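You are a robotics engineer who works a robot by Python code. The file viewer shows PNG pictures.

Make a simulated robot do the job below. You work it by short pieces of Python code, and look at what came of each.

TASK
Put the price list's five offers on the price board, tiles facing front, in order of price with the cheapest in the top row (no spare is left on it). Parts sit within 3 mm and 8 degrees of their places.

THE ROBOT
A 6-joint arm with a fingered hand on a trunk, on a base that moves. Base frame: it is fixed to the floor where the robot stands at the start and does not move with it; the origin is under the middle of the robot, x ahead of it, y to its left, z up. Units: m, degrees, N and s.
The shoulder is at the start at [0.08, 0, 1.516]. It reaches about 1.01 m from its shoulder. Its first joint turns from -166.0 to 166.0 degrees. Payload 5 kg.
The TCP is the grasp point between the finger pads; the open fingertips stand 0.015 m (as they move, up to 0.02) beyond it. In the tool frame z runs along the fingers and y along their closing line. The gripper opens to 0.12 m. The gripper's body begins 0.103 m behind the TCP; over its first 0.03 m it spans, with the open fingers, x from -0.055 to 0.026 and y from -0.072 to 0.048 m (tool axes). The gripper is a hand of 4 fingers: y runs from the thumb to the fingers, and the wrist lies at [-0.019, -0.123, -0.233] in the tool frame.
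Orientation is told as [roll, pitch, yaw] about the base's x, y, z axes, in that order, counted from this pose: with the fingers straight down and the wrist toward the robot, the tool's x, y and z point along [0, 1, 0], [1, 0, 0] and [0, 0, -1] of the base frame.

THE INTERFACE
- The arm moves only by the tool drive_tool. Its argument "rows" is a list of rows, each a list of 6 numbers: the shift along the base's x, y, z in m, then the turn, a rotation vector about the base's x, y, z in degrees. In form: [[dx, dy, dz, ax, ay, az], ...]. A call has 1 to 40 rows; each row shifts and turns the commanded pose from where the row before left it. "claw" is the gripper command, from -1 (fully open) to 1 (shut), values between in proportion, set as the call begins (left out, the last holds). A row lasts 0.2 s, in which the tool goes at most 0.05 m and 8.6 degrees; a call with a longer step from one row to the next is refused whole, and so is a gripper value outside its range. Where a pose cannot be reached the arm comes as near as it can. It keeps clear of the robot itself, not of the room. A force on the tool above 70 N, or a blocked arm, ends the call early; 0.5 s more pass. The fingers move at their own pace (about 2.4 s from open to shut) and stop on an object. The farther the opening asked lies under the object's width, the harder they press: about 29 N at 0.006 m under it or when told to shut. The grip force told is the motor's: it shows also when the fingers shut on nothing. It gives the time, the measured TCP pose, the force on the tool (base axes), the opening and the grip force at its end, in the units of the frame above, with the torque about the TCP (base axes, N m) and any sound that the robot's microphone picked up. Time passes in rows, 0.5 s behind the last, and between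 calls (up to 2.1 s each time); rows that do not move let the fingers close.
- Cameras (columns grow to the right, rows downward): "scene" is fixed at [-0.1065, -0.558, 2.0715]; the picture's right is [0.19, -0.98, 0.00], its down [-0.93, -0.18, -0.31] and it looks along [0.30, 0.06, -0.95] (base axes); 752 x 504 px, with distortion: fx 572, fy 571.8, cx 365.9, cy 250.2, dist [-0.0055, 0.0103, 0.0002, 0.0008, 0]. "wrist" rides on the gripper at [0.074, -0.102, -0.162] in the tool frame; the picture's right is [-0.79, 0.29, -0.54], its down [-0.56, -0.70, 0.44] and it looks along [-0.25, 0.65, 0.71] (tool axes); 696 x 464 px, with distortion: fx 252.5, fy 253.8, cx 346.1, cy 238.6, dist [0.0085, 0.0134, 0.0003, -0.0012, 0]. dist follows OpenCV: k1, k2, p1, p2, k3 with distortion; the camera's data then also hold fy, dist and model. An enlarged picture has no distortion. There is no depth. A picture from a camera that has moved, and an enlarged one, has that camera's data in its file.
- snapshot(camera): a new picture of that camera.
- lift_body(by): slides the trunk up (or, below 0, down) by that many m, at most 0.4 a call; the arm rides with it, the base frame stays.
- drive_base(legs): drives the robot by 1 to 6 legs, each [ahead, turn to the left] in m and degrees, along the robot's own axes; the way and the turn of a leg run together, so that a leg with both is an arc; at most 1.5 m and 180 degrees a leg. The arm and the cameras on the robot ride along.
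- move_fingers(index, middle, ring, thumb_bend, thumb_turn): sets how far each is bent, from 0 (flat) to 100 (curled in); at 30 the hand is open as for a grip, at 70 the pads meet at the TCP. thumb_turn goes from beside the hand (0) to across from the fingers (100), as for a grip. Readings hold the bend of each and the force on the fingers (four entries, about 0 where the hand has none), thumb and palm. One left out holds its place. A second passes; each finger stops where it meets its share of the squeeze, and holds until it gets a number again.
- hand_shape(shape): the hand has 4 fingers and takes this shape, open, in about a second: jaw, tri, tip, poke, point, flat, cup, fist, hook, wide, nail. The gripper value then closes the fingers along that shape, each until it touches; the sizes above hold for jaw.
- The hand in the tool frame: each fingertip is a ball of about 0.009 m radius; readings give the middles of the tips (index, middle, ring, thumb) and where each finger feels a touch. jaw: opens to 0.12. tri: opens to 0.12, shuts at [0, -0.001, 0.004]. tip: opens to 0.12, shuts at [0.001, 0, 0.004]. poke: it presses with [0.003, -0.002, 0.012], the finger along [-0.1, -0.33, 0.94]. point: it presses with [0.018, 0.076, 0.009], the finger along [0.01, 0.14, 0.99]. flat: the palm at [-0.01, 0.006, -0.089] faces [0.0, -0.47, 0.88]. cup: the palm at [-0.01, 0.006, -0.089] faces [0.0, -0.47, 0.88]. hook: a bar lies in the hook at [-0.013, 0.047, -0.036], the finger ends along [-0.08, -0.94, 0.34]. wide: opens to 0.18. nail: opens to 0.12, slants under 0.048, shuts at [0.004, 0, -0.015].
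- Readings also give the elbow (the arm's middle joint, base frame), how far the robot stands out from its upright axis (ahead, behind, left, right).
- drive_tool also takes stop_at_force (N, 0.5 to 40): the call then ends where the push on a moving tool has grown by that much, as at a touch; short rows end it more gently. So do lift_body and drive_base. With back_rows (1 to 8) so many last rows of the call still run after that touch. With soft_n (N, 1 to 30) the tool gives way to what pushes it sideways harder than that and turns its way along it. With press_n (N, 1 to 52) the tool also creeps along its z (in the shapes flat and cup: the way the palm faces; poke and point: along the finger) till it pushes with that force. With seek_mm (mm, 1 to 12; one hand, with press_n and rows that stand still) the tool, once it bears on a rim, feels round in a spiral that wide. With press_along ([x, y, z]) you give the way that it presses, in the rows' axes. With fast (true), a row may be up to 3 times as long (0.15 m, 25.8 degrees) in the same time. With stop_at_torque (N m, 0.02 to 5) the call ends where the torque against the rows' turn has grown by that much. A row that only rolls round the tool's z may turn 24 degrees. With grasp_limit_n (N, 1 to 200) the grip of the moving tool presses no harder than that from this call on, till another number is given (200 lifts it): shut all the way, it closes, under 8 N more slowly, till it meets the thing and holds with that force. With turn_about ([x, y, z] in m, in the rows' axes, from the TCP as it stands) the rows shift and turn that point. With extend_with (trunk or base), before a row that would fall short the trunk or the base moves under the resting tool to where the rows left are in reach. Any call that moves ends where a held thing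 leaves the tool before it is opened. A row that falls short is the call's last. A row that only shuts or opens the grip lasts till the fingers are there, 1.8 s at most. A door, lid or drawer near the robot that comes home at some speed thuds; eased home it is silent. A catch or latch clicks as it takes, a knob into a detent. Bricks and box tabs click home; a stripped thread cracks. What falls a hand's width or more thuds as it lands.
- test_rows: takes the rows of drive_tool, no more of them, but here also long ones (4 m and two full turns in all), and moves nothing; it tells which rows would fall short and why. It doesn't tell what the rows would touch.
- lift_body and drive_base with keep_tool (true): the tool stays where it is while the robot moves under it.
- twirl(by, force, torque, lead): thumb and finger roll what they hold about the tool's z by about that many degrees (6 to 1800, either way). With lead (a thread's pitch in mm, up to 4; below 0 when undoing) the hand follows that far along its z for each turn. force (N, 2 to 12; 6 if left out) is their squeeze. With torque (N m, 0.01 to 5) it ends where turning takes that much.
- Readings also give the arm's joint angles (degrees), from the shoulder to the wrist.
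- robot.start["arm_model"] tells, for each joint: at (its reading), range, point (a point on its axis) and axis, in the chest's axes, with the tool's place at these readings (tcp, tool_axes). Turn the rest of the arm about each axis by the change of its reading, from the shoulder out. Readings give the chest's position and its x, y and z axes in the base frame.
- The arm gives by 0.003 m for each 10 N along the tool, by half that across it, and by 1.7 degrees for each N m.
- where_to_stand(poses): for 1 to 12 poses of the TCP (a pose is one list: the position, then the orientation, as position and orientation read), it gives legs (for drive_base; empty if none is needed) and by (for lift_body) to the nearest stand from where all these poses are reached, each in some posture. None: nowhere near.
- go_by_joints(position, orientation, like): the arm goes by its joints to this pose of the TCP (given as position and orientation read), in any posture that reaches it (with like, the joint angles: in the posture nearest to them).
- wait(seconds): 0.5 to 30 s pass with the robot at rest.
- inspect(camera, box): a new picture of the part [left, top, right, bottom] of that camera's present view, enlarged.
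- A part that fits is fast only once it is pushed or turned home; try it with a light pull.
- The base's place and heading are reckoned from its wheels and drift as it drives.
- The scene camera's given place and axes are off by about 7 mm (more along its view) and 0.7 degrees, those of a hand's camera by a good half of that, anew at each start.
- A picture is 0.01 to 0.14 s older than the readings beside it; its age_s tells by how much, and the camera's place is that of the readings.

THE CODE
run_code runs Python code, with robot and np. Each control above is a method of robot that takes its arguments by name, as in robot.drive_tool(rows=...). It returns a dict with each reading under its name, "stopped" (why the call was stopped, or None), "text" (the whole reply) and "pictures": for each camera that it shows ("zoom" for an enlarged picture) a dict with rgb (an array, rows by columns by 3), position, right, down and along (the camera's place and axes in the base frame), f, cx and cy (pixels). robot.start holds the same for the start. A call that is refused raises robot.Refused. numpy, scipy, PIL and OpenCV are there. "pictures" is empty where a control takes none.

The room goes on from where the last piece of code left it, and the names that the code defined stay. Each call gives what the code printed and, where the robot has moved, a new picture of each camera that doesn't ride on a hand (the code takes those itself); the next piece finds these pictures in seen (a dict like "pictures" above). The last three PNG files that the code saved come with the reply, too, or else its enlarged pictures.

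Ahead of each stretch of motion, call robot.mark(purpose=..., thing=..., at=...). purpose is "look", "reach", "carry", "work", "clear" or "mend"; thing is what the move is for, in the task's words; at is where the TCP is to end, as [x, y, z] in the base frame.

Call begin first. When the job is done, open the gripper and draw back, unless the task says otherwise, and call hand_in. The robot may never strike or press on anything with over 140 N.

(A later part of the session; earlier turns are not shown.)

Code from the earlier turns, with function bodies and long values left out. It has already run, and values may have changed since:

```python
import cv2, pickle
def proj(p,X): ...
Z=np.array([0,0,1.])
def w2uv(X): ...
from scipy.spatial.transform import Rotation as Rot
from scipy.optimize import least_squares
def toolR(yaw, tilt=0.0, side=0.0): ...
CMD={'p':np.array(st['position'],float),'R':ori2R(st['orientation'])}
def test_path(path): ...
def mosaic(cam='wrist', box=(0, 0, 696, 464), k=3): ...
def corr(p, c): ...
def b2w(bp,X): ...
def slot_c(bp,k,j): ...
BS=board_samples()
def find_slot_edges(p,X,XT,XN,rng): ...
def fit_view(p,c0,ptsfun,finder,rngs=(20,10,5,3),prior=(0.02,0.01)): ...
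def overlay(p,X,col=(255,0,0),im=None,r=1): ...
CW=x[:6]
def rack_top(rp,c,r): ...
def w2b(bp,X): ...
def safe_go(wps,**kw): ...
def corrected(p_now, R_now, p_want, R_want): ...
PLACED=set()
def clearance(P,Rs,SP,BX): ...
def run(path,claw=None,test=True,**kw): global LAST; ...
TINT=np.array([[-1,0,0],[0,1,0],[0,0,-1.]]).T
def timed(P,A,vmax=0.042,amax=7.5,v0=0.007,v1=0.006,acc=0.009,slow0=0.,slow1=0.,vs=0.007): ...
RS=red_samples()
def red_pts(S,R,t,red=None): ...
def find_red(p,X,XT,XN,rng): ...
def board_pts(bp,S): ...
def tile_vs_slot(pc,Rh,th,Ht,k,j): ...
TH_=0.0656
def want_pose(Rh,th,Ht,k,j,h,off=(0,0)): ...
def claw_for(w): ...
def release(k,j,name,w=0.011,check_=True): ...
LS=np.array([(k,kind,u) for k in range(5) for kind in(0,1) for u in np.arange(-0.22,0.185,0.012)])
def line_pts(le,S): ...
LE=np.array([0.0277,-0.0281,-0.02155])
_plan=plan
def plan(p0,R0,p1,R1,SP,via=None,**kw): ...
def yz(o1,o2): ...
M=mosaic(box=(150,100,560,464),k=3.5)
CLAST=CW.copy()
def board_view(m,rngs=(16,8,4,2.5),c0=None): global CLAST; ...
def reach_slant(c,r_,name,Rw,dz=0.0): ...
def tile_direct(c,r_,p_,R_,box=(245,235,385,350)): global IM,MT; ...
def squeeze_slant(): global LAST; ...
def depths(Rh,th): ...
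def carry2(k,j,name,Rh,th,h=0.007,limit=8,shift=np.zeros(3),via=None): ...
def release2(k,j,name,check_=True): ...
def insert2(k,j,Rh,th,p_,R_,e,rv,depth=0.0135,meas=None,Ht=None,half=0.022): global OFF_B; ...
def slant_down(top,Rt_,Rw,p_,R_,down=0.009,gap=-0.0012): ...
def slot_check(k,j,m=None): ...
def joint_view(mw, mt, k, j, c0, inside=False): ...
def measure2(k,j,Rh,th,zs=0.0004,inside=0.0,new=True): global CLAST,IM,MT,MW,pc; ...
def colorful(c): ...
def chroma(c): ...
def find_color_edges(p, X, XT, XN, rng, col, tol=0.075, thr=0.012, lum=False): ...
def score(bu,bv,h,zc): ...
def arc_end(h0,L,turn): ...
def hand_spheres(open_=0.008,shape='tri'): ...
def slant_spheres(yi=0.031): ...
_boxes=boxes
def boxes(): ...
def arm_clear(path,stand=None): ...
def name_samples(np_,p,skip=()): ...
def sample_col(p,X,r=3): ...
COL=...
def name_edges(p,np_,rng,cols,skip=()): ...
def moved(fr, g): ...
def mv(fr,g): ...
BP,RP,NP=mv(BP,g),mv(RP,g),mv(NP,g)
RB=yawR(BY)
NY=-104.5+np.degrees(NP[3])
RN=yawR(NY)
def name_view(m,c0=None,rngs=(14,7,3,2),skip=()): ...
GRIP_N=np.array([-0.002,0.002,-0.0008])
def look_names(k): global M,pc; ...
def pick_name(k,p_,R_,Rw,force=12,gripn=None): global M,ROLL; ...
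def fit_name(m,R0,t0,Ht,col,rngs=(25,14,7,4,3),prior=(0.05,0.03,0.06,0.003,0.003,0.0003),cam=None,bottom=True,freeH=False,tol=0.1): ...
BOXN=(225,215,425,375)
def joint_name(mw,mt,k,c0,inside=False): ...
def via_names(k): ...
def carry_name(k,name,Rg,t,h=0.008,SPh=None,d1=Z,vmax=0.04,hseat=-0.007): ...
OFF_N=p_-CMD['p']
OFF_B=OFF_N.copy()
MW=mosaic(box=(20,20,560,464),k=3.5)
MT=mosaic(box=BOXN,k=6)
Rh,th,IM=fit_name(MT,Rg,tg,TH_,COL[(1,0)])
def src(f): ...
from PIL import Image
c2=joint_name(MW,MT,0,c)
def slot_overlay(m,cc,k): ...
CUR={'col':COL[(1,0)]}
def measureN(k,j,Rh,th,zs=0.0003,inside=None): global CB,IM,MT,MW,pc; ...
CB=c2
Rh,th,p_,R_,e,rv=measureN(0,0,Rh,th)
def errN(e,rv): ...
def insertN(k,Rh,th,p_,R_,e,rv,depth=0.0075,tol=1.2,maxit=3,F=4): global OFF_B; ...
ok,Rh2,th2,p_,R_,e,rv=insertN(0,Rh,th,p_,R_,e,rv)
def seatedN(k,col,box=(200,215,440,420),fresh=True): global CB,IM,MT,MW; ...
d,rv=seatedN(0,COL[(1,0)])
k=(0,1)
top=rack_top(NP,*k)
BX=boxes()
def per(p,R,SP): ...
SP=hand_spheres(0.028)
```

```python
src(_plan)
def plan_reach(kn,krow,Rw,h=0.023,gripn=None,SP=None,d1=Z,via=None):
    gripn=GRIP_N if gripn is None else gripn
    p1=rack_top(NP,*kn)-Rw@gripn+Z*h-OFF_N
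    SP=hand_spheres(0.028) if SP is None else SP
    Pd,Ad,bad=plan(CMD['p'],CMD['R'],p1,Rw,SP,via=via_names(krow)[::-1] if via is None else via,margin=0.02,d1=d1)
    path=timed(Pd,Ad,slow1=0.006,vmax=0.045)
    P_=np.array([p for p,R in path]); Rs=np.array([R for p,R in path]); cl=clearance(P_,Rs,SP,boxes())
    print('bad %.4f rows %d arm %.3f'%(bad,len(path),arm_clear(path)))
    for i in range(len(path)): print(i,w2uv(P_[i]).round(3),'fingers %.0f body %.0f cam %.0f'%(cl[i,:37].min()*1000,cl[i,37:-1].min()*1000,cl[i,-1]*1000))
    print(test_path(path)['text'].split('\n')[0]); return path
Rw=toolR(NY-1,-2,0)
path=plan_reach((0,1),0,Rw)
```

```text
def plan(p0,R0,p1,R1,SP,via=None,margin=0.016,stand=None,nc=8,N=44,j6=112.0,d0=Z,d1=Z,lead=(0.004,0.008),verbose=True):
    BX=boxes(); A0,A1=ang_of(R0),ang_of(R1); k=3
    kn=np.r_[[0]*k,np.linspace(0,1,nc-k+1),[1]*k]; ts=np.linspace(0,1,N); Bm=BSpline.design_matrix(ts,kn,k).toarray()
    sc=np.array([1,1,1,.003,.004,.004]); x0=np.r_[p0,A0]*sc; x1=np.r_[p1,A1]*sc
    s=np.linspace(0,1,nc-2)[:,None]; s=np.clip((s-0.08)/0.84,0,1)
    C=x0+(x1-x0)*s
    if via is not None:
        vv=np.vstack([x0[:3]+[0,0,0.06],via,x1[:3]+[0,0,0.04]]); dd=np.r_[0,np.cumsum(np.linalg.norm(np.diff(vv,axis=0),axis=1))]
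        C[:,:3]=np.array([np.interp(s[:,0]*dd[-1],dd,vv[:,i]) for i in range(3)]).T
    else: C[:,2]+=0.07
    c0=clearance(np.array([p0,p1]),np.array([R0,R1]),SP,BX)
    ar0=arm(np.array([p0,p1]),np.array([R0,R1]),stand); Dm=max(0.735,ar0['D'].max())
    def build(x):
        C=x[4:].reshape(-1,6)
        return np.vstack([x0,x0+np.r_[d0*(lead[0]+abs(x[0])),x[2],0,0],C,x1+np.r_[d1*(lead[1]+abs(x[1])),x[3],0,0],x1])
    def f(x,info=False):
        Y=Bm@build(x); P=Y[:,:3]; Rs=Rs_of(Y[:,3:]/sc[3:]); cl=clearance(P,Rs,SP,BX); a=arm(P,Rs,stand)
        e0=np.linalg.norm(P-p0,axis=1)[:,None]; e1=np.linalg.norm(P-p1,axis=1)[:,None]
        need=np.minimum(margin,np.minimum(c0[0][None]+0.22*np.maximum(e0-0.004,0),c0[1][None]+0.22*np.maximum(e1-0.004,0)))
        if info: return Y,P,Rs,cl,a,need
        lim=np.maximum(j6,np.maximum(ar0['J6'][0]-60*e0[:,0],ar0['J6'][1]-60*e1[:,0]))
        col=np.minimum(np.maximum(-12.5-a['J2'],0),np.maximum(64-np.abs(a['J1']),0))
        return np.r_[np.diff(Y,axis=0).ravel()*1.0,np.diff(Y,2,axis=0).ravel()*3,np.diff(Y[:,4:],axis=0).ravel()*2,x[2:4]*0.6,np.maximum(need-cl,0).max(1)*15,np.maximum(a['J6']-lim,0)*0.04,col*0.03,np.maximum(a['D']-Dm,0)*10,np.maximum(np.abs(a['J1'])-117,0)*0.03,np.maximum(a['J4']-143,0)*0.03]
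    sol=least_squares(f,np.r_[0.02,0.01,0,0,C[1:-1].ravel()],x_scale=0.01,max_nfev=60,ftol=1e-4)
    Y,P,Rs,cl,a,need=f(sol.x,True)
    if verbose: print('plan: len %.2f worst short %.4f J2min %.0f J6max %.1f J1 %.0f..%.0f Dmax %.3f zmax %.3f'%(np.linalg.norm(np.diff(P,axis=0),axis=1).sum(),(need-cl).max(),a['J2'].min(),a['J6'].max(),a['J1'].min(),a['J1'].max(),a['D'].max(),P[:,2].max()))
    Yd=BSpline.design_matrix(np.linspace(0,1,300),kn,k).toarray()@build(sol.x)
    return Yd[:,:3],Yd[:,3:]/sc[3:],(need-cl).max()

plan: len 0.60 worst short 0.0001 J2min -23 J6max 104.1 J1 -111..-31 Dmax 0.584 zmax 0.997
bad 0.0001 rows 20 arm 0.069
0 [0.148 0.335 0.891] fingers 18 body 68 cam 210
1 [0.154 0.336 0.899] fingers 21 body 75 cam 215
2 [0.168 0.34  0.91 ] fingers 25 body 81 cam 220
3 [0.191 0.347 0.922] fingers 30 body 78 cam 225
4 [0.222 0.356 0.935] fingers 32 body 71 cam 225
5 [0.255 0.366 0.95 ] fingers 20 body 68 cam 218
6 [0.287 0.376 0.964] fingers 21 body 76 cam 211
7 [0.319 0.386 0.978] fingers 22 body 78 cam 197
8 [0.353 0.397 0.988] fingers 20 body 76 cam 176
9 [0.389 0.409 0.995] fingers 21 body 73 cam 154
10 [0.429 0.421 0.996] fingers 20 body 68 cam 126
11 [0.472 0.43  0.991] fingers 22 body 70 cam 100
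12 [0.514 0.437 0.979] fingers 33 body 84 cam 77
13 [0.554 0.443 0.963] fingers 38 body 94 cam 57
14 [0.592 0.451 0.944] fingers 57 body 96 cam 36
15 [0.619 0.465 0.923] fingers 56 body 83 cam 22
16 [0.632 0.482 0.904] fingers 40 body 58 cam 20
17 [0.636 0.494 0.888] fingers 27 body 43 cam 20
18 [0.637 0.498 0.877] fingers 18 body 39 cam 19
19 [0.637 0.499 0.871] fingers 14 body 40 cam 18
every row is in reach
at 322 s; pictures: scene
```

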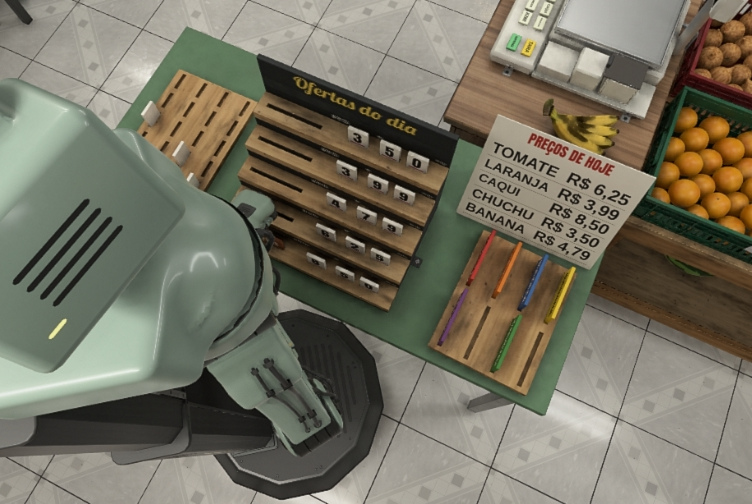

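```python
kn=(0,1)
robot.mark(purpose='reach',thing='TOMATE name tile',at=[float(x) for x in rack_top(NP,*kn)-Rw@GRIP_N])
r=run(path,claw=claw_for(0.028))
p_,R_,n,e=look_names(kn)
Image.fromarray(M['rgb']).resize((1250,1010)).save('mw.png')
```

```text
t 326.8 uvz [0.6389 0.4978 0.8715] ori [-0.3, 2.2, -108.5] F [0.5, -0.1, -0.2] grip 0.0267 0.0 ff [0.0, 0.0, 0.0, 0.0, 0.0, 0.0] stop None q [-31.6, 7.4, 0.0, 90.0, -33.0, -85.7, 70.3] chest z 1.5022
names n 76 res 0.17 dc [-1.1  0.8 -1.5] tile top in tool [-1.22  0.59 22.06] tool-cmd [ 1.05  0.74 -0.99] [ 0.1   0.04 -0.19]
at 327 s; pictures: scene, mw.png
```

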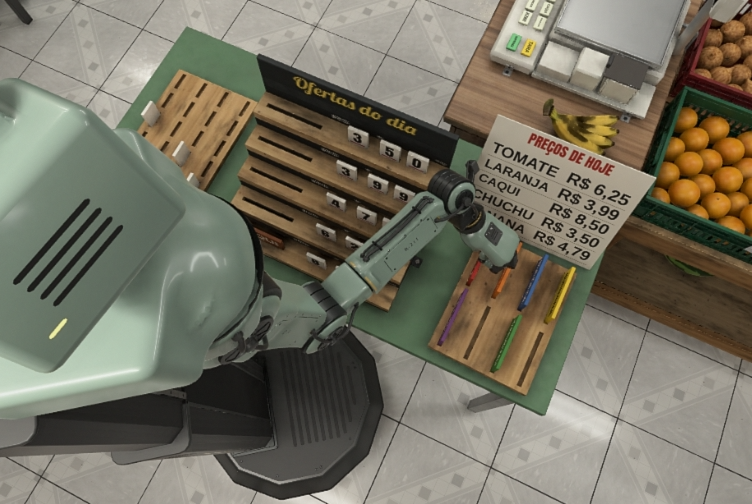

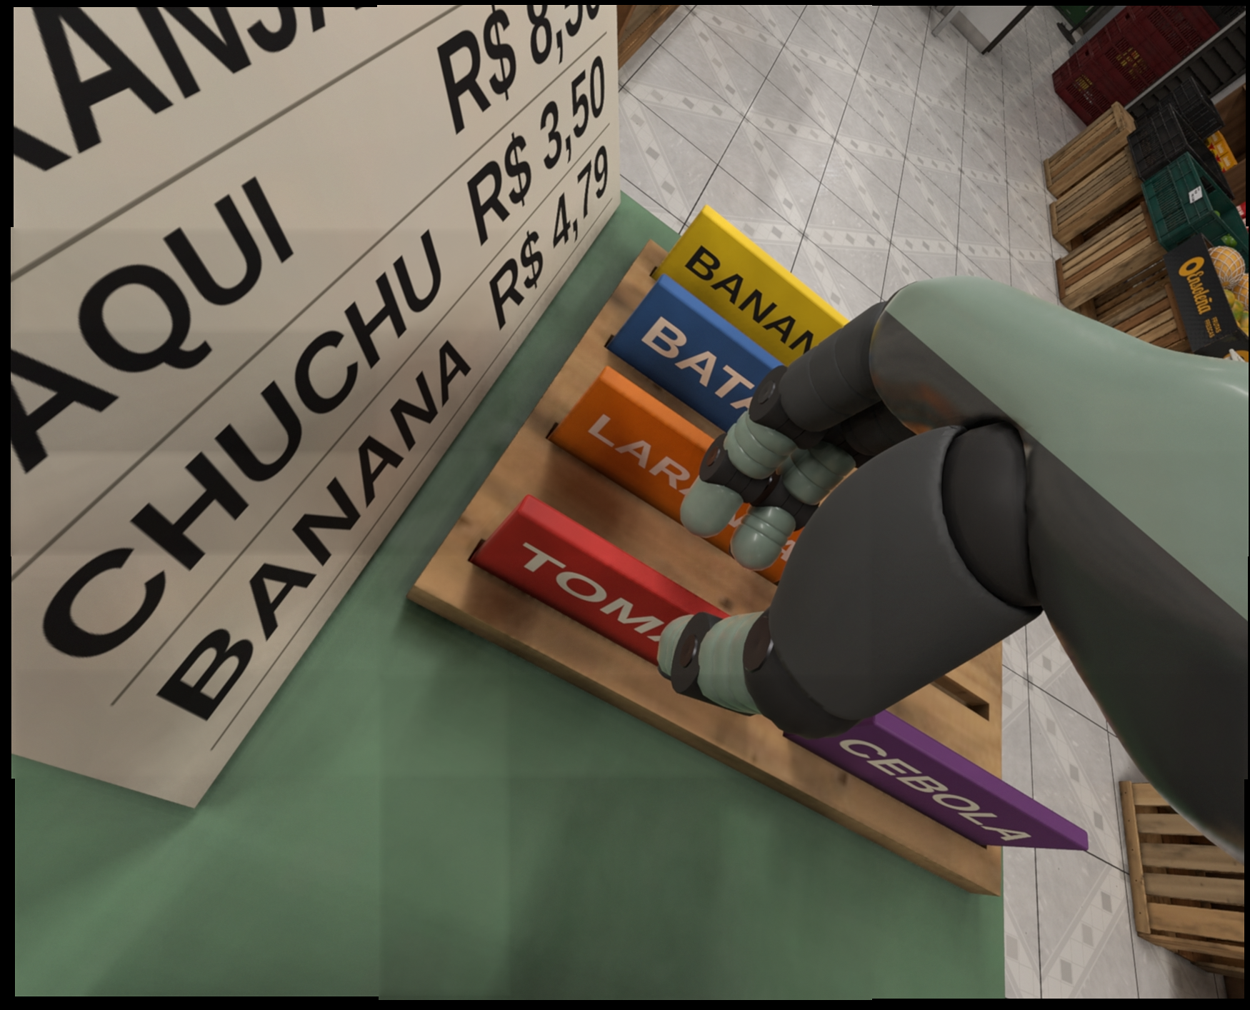

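```python
Rg,t=pick_name(kn,p_,R_,Rw)
Image.fromarray(M['rgb']).resize((1250,1010)).save('mw.png')
```

```text
t 327.9 uvz [0.6346 0.4991 0.8485] ori [-0.2, 2.0, -108.5] F [-0.6, -0.7, -0.5] grip 0.0267 0.1 ff [0.1, 0.1, 0.0, 0.1, 0.1, 0.1] stop None q [-32.2, 7.3, 0.0, 86.2, -33.3, -82.8, 72.9] chest z 1.5022
t 329.8 uvz [0.6348 0.4989 0.8486] ori [-0.1, 2.0, -108.5] F [-0.7, 0.4, -0.3] grip 0.0041 11.6 ff [6.3, 5.3, 0.0, 0.1, 11.1, 0.0] stop None q [-32.2, 7.3, 0.0, 86.2, -33.4, -82.8, 73.0] chest z 1.5022
  bend [68.0, 68.0, 99.0, 69.0, 100.0] tips [[0.012, 0.0115, 0.0052], [-0.011, 0.0126, 0.0042], [-0.0332, -0.0076, -0.0723], [0.0001, -0.0111, 0.0034]]
at grip: n 72 res 0.13 top in tool [-1.75  3.82 -1.37] rot [2.02 0.1  1.24]
at 330 s; pictures: scene, mw.png
```

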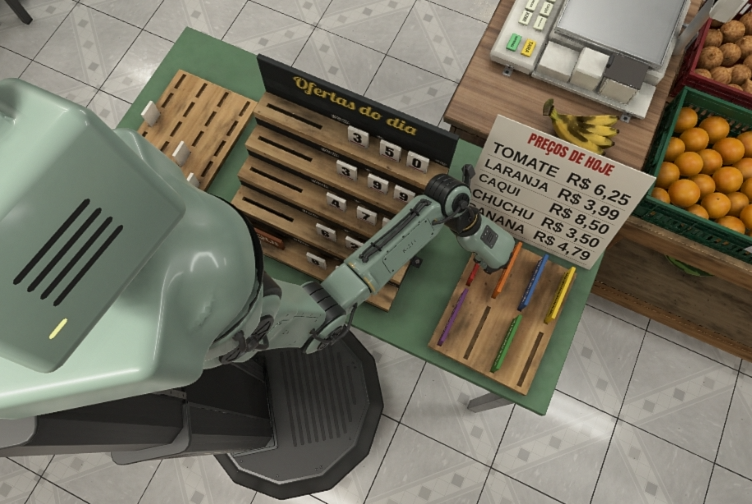

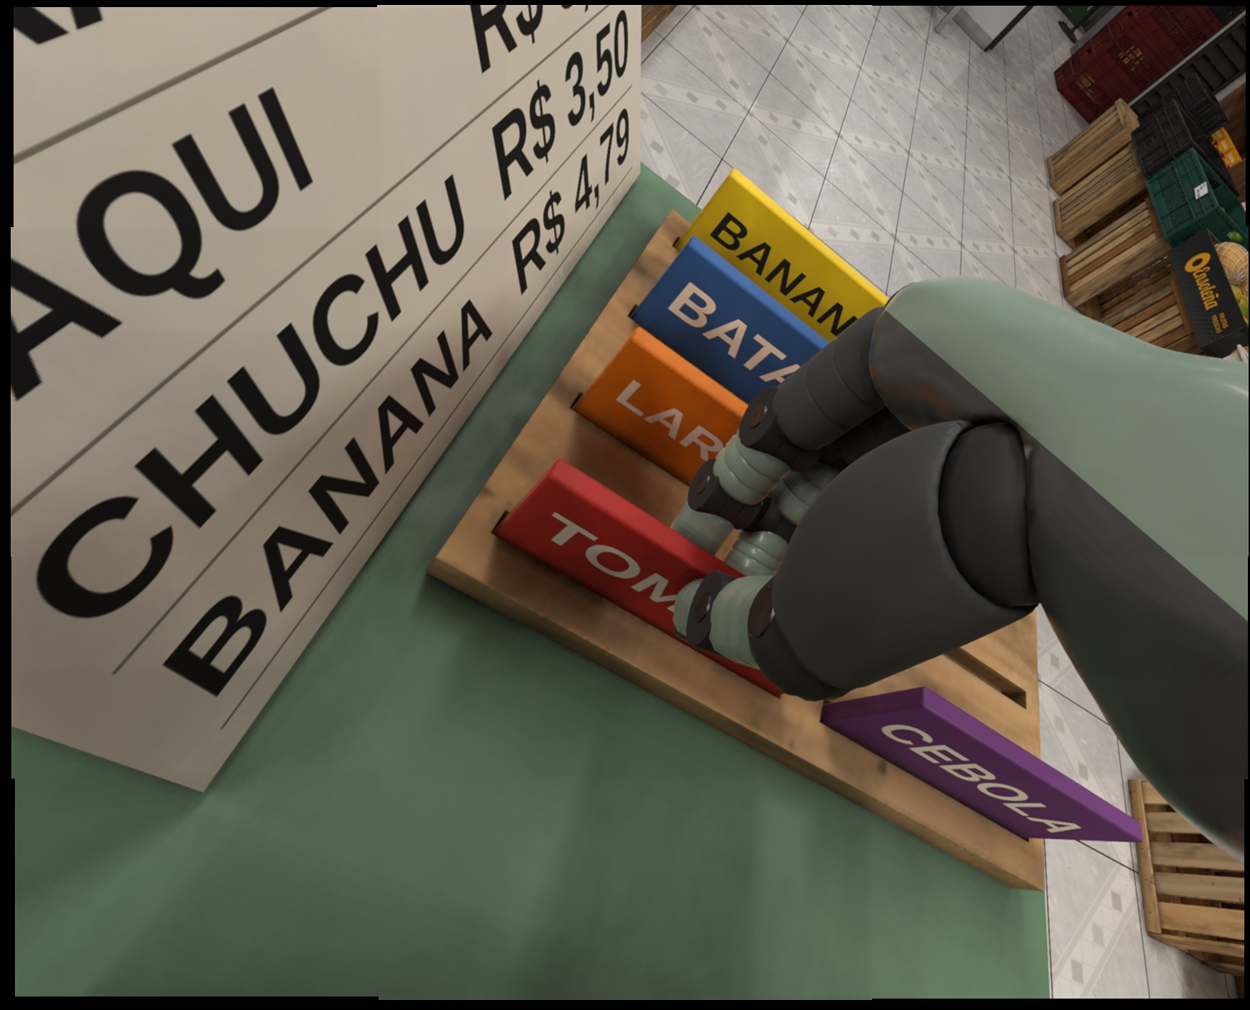

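```python
CUR['col']=COL[kn]
Rexp=TINT@Rot.from_rotvec(np.radians([0.5,0.1,-1.0])).as_matrix(); texp=np.array([t[0],0.0026,-0.001])
r=carry_name(1,'TOMATE name tile',Rexp,texp,h=0.009)
print(r['finger forces'],r['fingertips'])
MT=mosaic(box=BOXN,k=6)
Rh,th,IM=fit_name(MT,Rexp,texp,TH_,CUR['col'])
Rh,th,p_,R_,e,rv=measureN(1,0,Rh,th)
Image.fromarray(IM).save('ov.png')
```

```text
plan: len 0.65 worst short 0.0003 J2min -16 J6max 112.0 J1 -101..-32 Dmax 0.589 zmax 1.038
arm clearance 0.057
t 335.2 uvz [0.1484 0.391  0.9333] ori [-0.1, 0.7, -14.6] F [0.9, 0.0, -0.3] grip 0.0046 11.9 ff [5.7, 5.4, 0.0, 0.0, 11.1, 0.1] stop None q [-100.3, -15.7, 0.0, 123.4, -25.6, -81.6, 43.8] chest z 1.5022
[5.7, 5.4, 0.0, 0.0, 11.1, 0.1] [[0.0108, 0.0113, 0.0051], [-0.0115, 0.0109, 0.0038], [-0.0335, -0.0048, -0.0768], [0.0001, -0.0111, 0.0034]]
held: rot [-0.09  0.09  1.37] top [-1.95  2.93 -1.28] H 65.60 {'top': 34, 'bot': 60, 'left': 33, 'right': 8} res 0.08
board n 118 res 0.33 joint [(115, 0.37), (156, 0.11), (10, 0.15)] dc [ 1.4 -0.4 -0.3] held: rot [-0.07  0.1   1.38] top [-1.94  2.89 -1.35] H 65.60 {'top': 34, 'bot': 60, 'left': 33, 'right': 6} res 0.10
tile foot vs slot (mm) [ 0.94 -2.75 11.68] rot [-1.14  0.07  2.27] | tool-cmd [ 1.38 -3.74 -0.04] [ 0.2   0.54 -0.11]
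at 335 s; pictures: scene, ov.png
```

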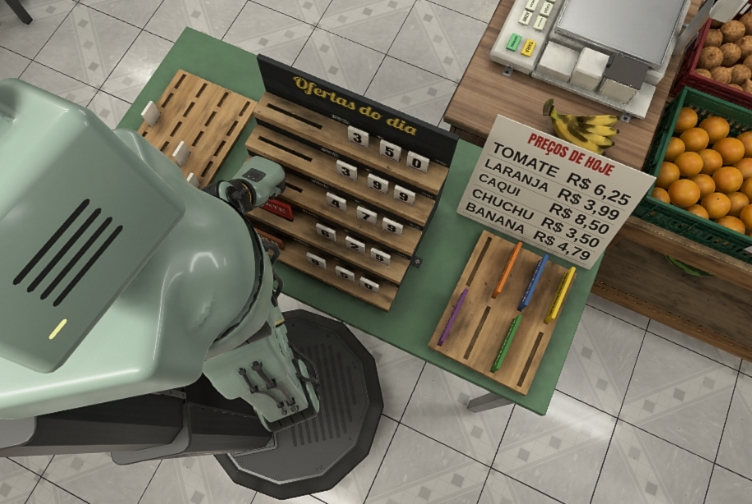

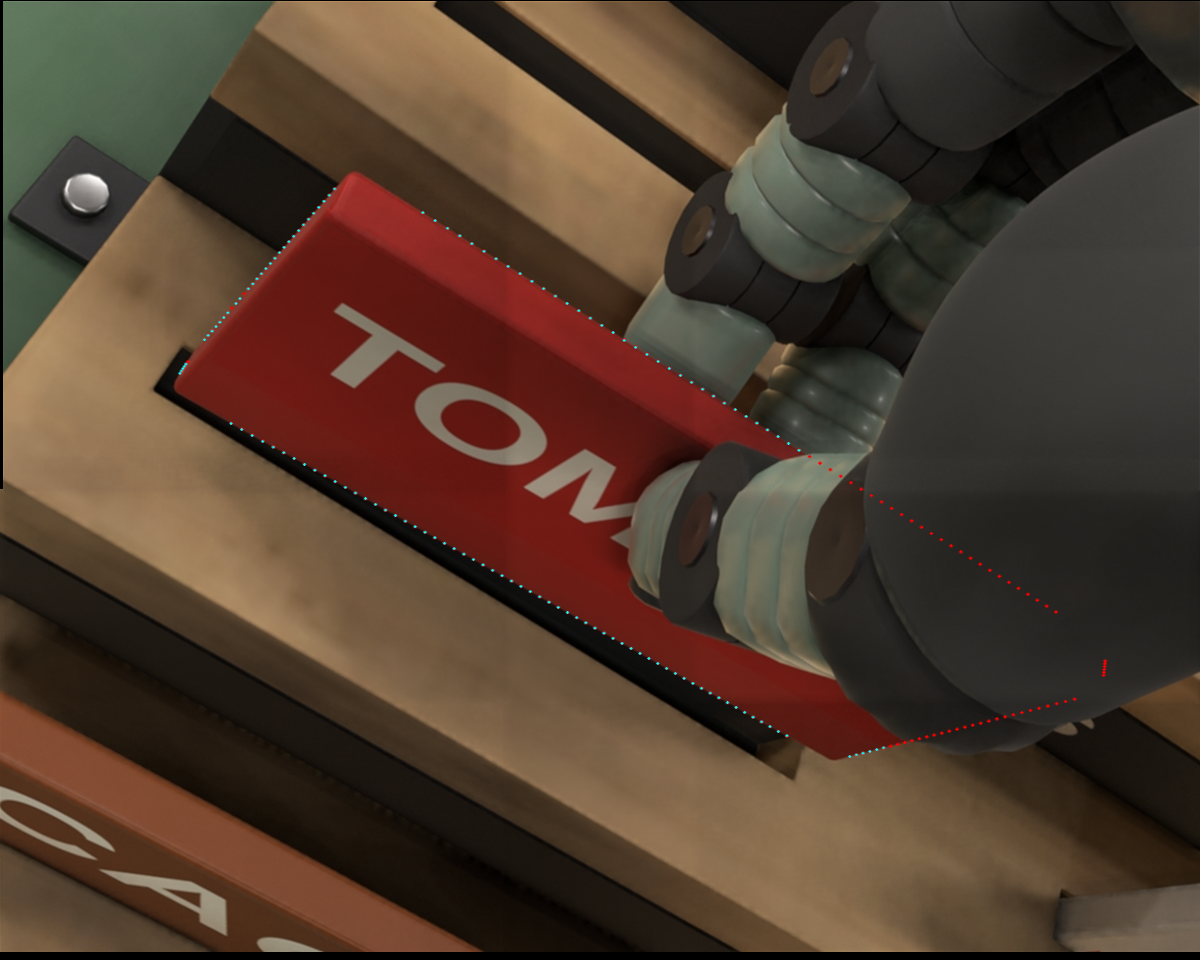

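```python
def board_overlay(m,cc):
    keep=np.array([(int(a),int(b)) not in PLACED for a,b in BS[:,:2]])
    a=board_pts(BP,BS[keep]); b=line_pts(LE,LS); A=tuple(np.vstack([x,y]) for x,y in zip(a,b))
    p=corr(m,cc); g,mm,n=find_slot_edges(p,*A,3); res=((proj(p,A[0])-mm)*n).sum(1)
    im=overlay(p,A[0])
    for q,r_ in zip(mm[g],res[g]): cv2.circle(im,(int(q[0]),int(q[1])),4,(0,255,0) if abs(r_)<0.4 else (255,255,0) if r_>0 else (0,128,255),-1)
    return im
Image.fromarray(board_overlay(MW,CB)).resize((1260,1036)).save('ov2.png')
Image.fromarray(slot_overlay(MT,CB,1)).save('ov.png')
for c0 in (CW,CLAST,c2):
    c,n,e_=board_view(MW,c0=c0); print(n,e_,c); tile_vs_slot(corr(MW,c),Rh,th,TH_,1,0)
```

```text
118 0.31954933223688897 [-0.0053  0.0011 -0.0021 -0.0028 -0.0009 -0.0023]
tile foot vs slot (mm) [ 1.02 -2.76 11.65] rot [-1.13  0.03  2.25] | tool-cmd [ 1.42 -3.76 -0.07] [ 0.17  0.54 -0.13]
118 0.3341378805262656 [-0.0053  0.0009 -0.002  -0.0028 -0.0009 -0.0023]
tile foot vs slot (mm) [ 1.01 -2.76 11.66] rot [-1.14  0.04  2.25] | tool-cmd [ 1.43 -3.76 -0.06] [ 0.18  0.54 -0.13]
118 0.3419654240254312 [-0.0052  0.001  -0.002  -0.0028 -0.0008 -0.0023]
tile foot vs slot (mm) [ 1.01 -2.77 11.64] rot [-1.13  0.05  2.25] | tool-cmd [ 1.43 -3.78 -0.07] [ 0.18  0.53 -0.13]
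at 335 s; pictures: ov2.png, ov.png
```

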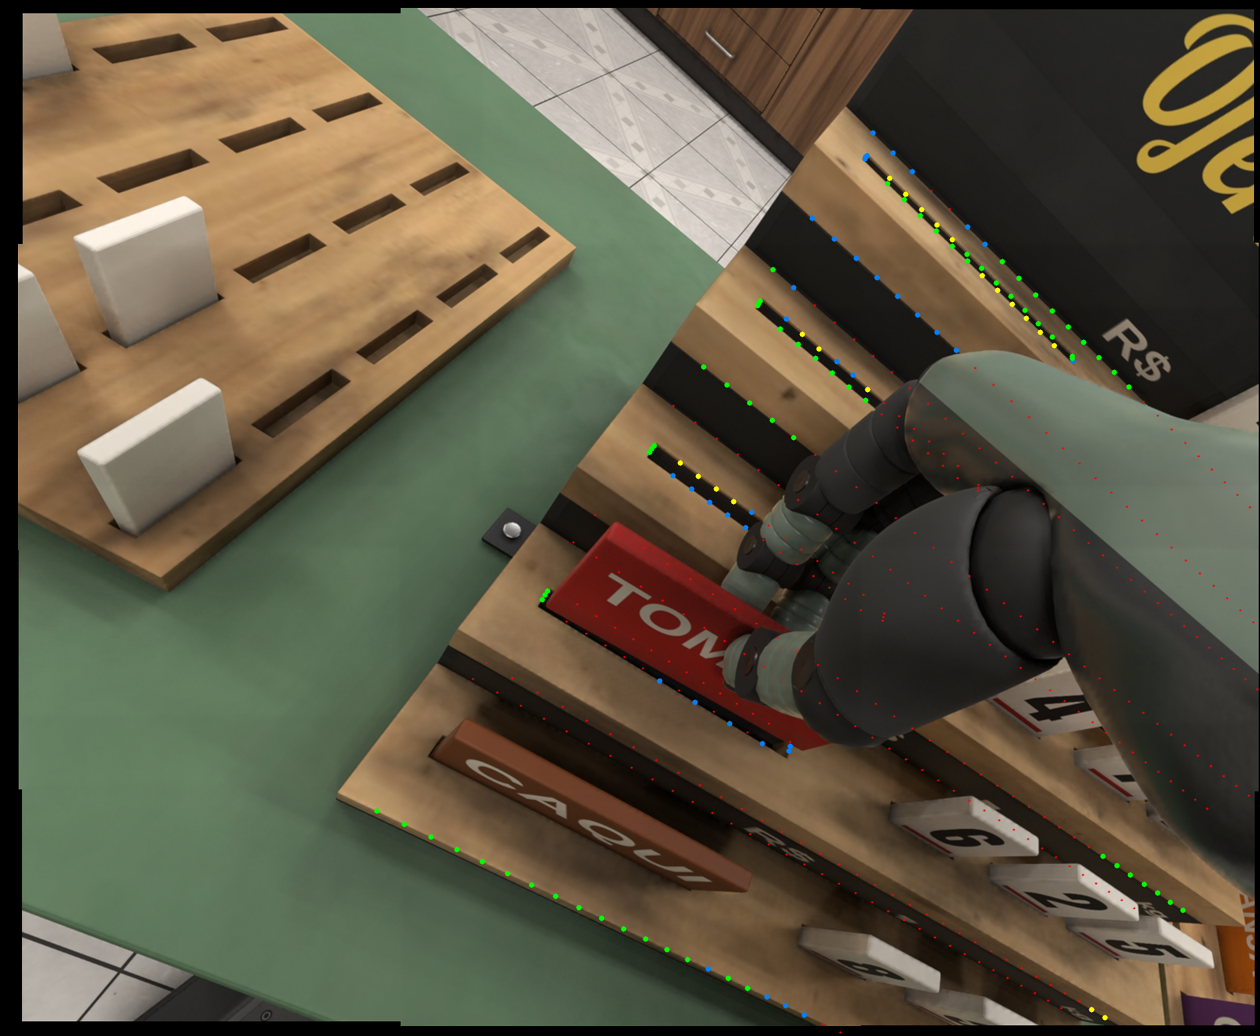

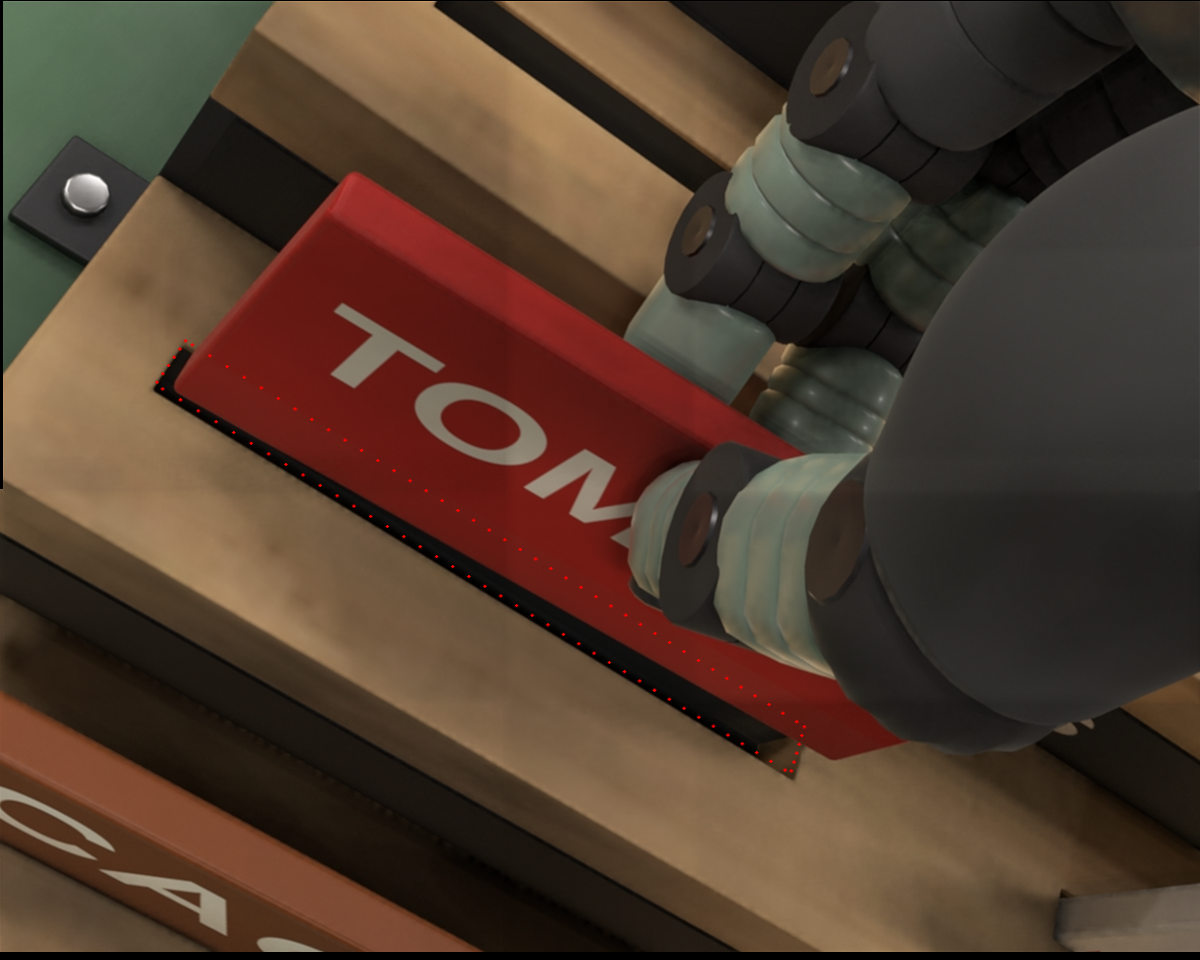

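```python
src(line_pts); print(LE); print(np.unique(LS[:,:2],axis=0) if LS.ndim>1 else LS[:10], LS.shape); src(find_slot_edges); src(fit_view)
```

```text
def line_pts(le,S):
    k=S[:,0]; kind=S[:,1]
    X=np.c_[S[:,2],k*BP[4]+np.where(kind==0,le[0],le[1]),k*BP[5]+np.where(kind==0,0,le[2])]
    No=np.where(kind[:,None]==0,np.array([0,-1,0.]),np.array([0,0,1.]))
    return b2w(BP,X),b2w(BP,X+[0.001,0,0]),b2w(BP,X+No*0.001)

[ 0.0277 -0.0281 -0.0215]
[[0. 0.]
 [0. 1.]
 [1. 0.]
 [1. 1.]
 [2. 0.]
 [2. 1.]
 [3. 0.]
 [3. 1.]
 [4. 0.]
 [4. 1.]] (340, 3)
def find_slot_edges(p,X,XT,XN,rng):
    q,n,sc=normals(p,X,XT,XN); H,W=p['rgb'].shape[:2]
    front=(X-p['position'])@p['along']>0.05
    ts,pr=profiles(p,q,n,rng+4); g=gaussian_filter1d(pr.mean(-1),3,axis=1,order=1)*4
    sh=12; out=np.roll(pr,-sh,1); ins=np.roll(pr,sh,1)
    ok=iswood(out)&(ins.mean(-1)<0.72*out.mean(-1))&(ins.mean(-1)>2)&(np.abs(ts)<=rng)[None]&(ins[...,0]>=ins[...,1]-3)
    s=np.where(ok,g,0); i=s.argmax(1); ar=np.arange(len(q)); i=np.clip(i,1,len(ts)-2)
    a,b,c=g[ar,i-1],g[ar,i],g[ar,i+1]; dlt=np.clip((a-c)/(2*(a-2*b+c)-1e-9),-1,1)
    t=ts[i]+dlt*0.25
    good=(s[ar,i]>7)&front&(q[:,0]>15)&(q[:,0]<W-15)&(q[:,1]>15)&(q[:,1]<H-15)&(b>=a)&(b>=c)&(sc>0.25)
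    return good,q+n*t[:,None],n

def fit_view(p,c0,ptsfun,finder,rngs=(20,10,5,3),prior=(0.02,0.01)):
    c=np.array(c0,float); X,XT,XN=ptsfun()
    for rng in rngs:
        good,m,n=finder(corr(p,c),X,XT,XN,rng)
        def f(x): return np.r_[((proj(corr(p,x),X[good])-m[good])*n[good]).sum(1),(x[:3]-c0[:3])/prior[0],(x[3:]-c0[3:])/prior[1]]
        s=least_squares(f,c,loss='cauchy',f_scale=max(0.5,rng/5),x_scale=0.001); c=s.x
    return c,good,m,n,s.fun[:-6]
at 335 s; pictures: none, as the robot has not moved
```

```python
def LSV(m):
    cam=w2b(BP,np.array(m['position'])); v=LS[:,0]*BP[4]+LE[1]
    return LS[(LS[:,1]==0)|(cam[1]<v-0.045)]
def board_view(m,rngs=(16,8,4,2.5),c0=None):
    global CLAST
    keep=np.array([(int(a),int(b)) not in PLACED for a,b in BS[:,:2]]); L_=LSV(m)
    def pts():
        a=board_pts(BP,BS[keep]); b=line_pts(LE,L_); return tuple(np.vstack([x,y]) for x,y in zip(a,b))
    best=None
    for ci in([CLAST,CW] if c0 is None else [c0]):
        c,good,mm,n,res=fit_view(m,ci,pts,find_slot_edges,rngs=rngs,prior=(0.002,0.001))
        sc=(np.abs(res)<0.5).sum()
        if best is None or sc>best[0]*1.05: best=(sc,c,good.sum(),np.median(np.abs(res)))
    if best[0]>60: CLAST=best[1]
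    return best[1:]
def joint_name(mw,mt,k,c0,inside=False):
    keep=np.array([(int(a),int(b)) not in PLACED and (int(a),int(b))!=(k,0) for a,b in BS[:,:2]])
    b=line_pts(LE,LSV(mw)); A=tuple(np.vstack([x,y]) for x,y in zip(board_pts(BP,BS[keep]),b)) if keep.any() else b
    S_=np.array([(k,0,t,-1,0,-1) for t in np.linspace(-.98,.98,50)]+[(k,0,s,t,s,0) for s in(-1,1) for t in np.linspace(-.8,.4,10)]); Bp=board_pts(BP,S_)
    Rp=[red_pts(RS,RB,b2w(BP,slot_c(BP,kk,jj)+[0,0,0.0496])) for kk,jj in PLACED if jj>0]; Rp=tuple(np.vstack([x[i] for x in Rp]) for i in range(3))
    c=np.array(c0)
    for rng in(8,4,2.5):
        D=[(mw,A[0],*find_slot_edges(corr(mw,c),*A,rng),1.0),(mw,Rp[0],*find_red(corr(mw,c),*Rp,rng+3),0.1)]
        if not inside: D.append((mt,Bp[0],*find_slot_edges(corr(mt,c),*Bp,rng*1.5),1.0))
        def f(x,raw=False):
            e=[((proj(corr(m,x),X[g])-mm[g])*n[g]).sum(1)*w for m,X,g,mm,n,w in D]
            if raw: return e
            e=np.concatenate(e); sc=max(0.5,rng/5)
            return np.r_[np.sign(e)*np.sqrt(np.log1p((e/sc)**2))*sc,(x[:3]-c0[:3])/0.002,(x[3:]-c0[3:])/0.001]
        c=least_squares(f,c,x_scale=0.001).x
    print('joint',[(len(e),round(float(np.median(np.abs(e))),2)) for e in f(c,True) if len(e)],'dc',((c-CW)[3:]*1000).round(1),end=' ')
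    return c
print(w2b(BP,np.array(MW['position'])))
for c0 in (CW,CLAST,c2):
    c,n,e_=board_view(MW,c0=c0); print(n,e_,c); tile_vs_slot(corr(MW,c),Rh,th,TH_,1,0)
c,n,e_=board_view(MW); CB=joint_name(MW,MT,1,c); p_,R_,e,rv=tile_vs_slot(corr(MW,CB),Rh,th,TH_,1,0)
Image.fromarray(board_overlay(MW,CB)).resize((1260,1036)).save('ov2.png')
Image.fromarray(slot_overlay(MT,CB,1)).save('ov.png')
```

```text
[-0.2237 -0.0474  0.2888]
110 0.1423788469647183 [ 0.0005  0.0049  0.0011 -0.004   0.0002 -0.0008]
tile foot vs slot (mm) [ 0.91 -1.27 10.18] rot [-0.7  0.1  2.2] | tool-cmd [ 1.42 -2.75 -1.55] [ 0.12  0.11 -0.18]
110 0.12438965138702969 [ 0.0001  0.0049  0.001  -0.0039  0.0001 -0.0008]
tile foot vs slot (mm) [ 0.91 -1.3  10.23] rot [-0.72  0.09  2.2 ] | tool-cmd [ 1.41 -2.76 -1.5 ] [ 0.12  0.13 -0.18]
110 0.12384360212244509 [ 0.      0.0048  0.0009 -0.0039  0.0001 -0.0009]
tile foot vs slot (mm) [ 0.91 -1.3  10.24] rot [-0.73  0.09  2.2 ] | tool-cmd [ 1.41 -2.76 -1.49] [ 0.12  0.13 -0.18]
joint [(96, 0.17), (163, 0.05), (35, 0.18)] dc [0.1 0.9 1.4] tile foot vs slot (mm) [ 0.94 -1.14 10.02] rot [-0.66  0.1   2.2 ] | tool-cmd [ 1.45 -2.68 -1.71] [ 0.11  0.06 -0.18]
at 335 s; pictures: ov2.png, ov.png
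```

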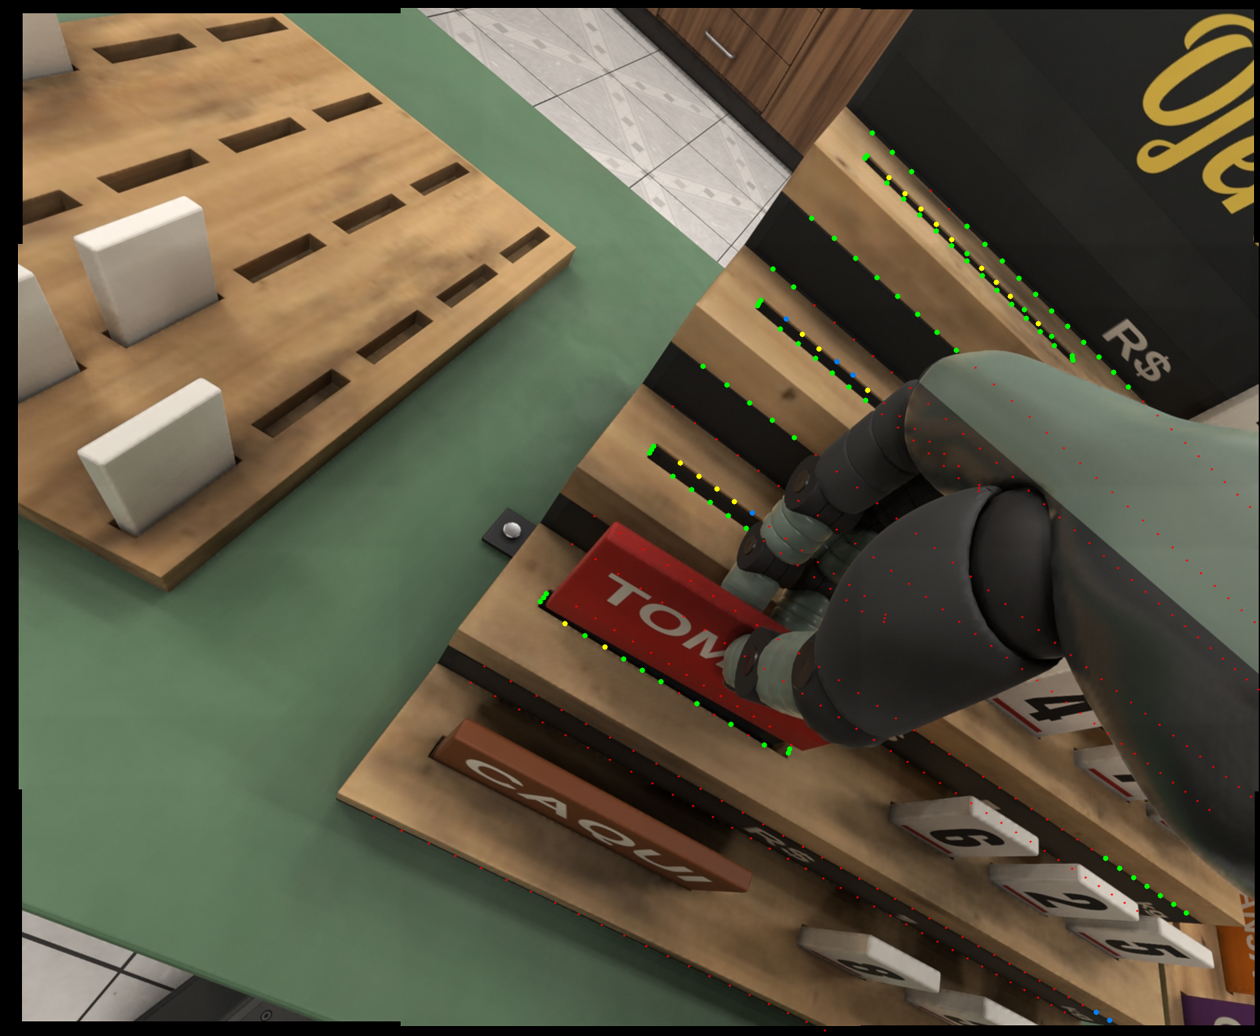

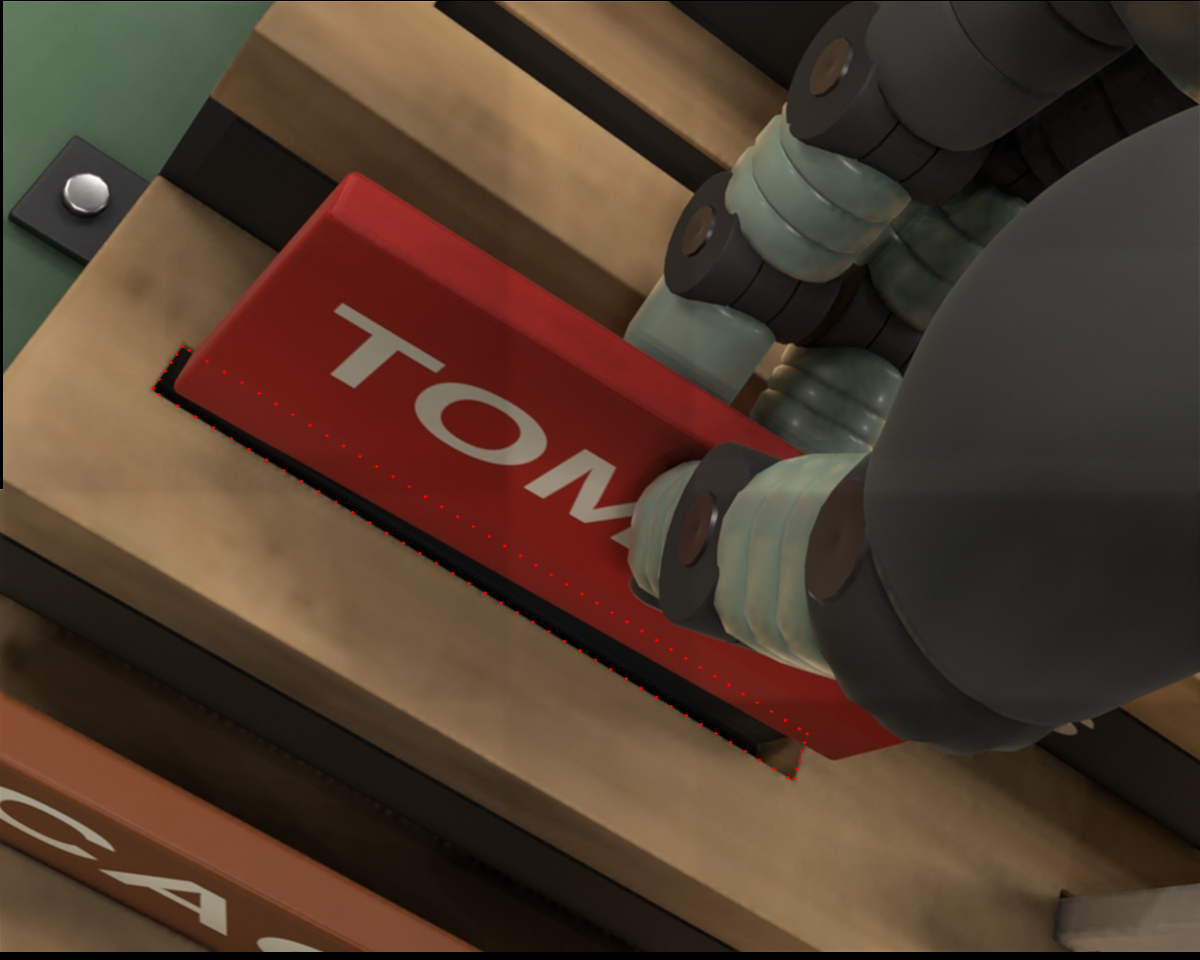

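```python
def fing_clear(Rh,th,k,h,op=0.011):
    p,R=want_pose(Rh,th,TH_,k,0,h); cl=clearance(p[None],R[None],hand_spheres(op),boxes())[0]; return round(cl[:20].min()*1000,1)
RhC=TINT@Rot.from_rotvec(np.radians([-0.46,-0.64,-2.87])).as_matrix(); thC=np.array([-1.79,2.06,0.41])/1000
ref=fing_clear(RhC,thC,1,-0.0075); print('CAQUI ref',ref,[(h,fing_clear(Rh,th,1,-h/1000)) for h in (4,5,6,7,8)])
dep=max([h for h in (5,5.5,6,6.5,7,7.5) if fing_clear(Rh,th,1,-h/1000)>=min(ref,1.5)] or [5])/1000; print(dep)
ok,Rh2,th2,p_,R_,e,rv=insertN(1,Rh,th,p_,R_,e,rv,depth=dep)
print(ok); Image.fromarray(IM).save('ov.png')
```

```text
CAQUI ref 0.1 [(4, np.float64(2.3)), (5, np.float64(1.4)), (6, np.float64(0.5)), (7, np.float64(-0.5)), (8, np.float64(-1.4))]
0.006
t 336.2 uvz [0.1471 0.391  0.9251] ori [0.0, 0.0, -16.4] F [0.6, 0.1, -1.1] grip 0.0046 11.7 ff [5.6, 5.5, 0.1, 0.0, 11.2, 0.1] stop None q [-101.5, -15.6, 0.0, 121.8, -27.4, -81.1, 47.2] chest z 1.5022
board n 105 res 0.14 joint [(100, 0.16), (146, 0.05), (21, 0.17)] dc [0.  0.1 1.9] held: rot [-0.07  0.11  1.4 ] top [-1.94  2.83 -1.45] H 65.60 {'top': 34, 'bot': 60, 'left': 36, 'right': 5} res 0.14
tile foot vs slot (mm) [-0.19  0.45  2.08] rot [-0.08  0.05  0.31] | tool-cmd [ 1.34 -2.09 -1.92] [0.18 0.12 0.11]
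t 337.4 uvz [0.1479 0.3911 0.9168] ori [-0.5, -0.2, -16.9] F [-0.3, -0.2, -0.3] grip 0.0046 12.4 ff [5.5, 5.5, 0.0, 0.1, 10.9, 0.0] stop None q [-102.2, -15.6, 0.0, 120.4, -28.5, -80.5, 48.7] chest z 1.5022
board n 102 res 0.13 joint [(99, 0.14), (126, 0.05)] dc [0.6 0.8 3.6] held: rot [0.18 0.02 1.28] top [-1.95  2.82 -1.36] H 58.25 {'top': 34, 'bot': 0, 'left': 29, 'right': 1} res 0.09
tile foot vs slot (mm) [ 0.2   0.41 -5.43] rot [ 0.4  -0.48 -0.33] | tool-cmd [ 0.98 -2.12 -1.29] [-0.23  0.07 -0.09]
True
at 337 s; pictures: scene, ov.png
```

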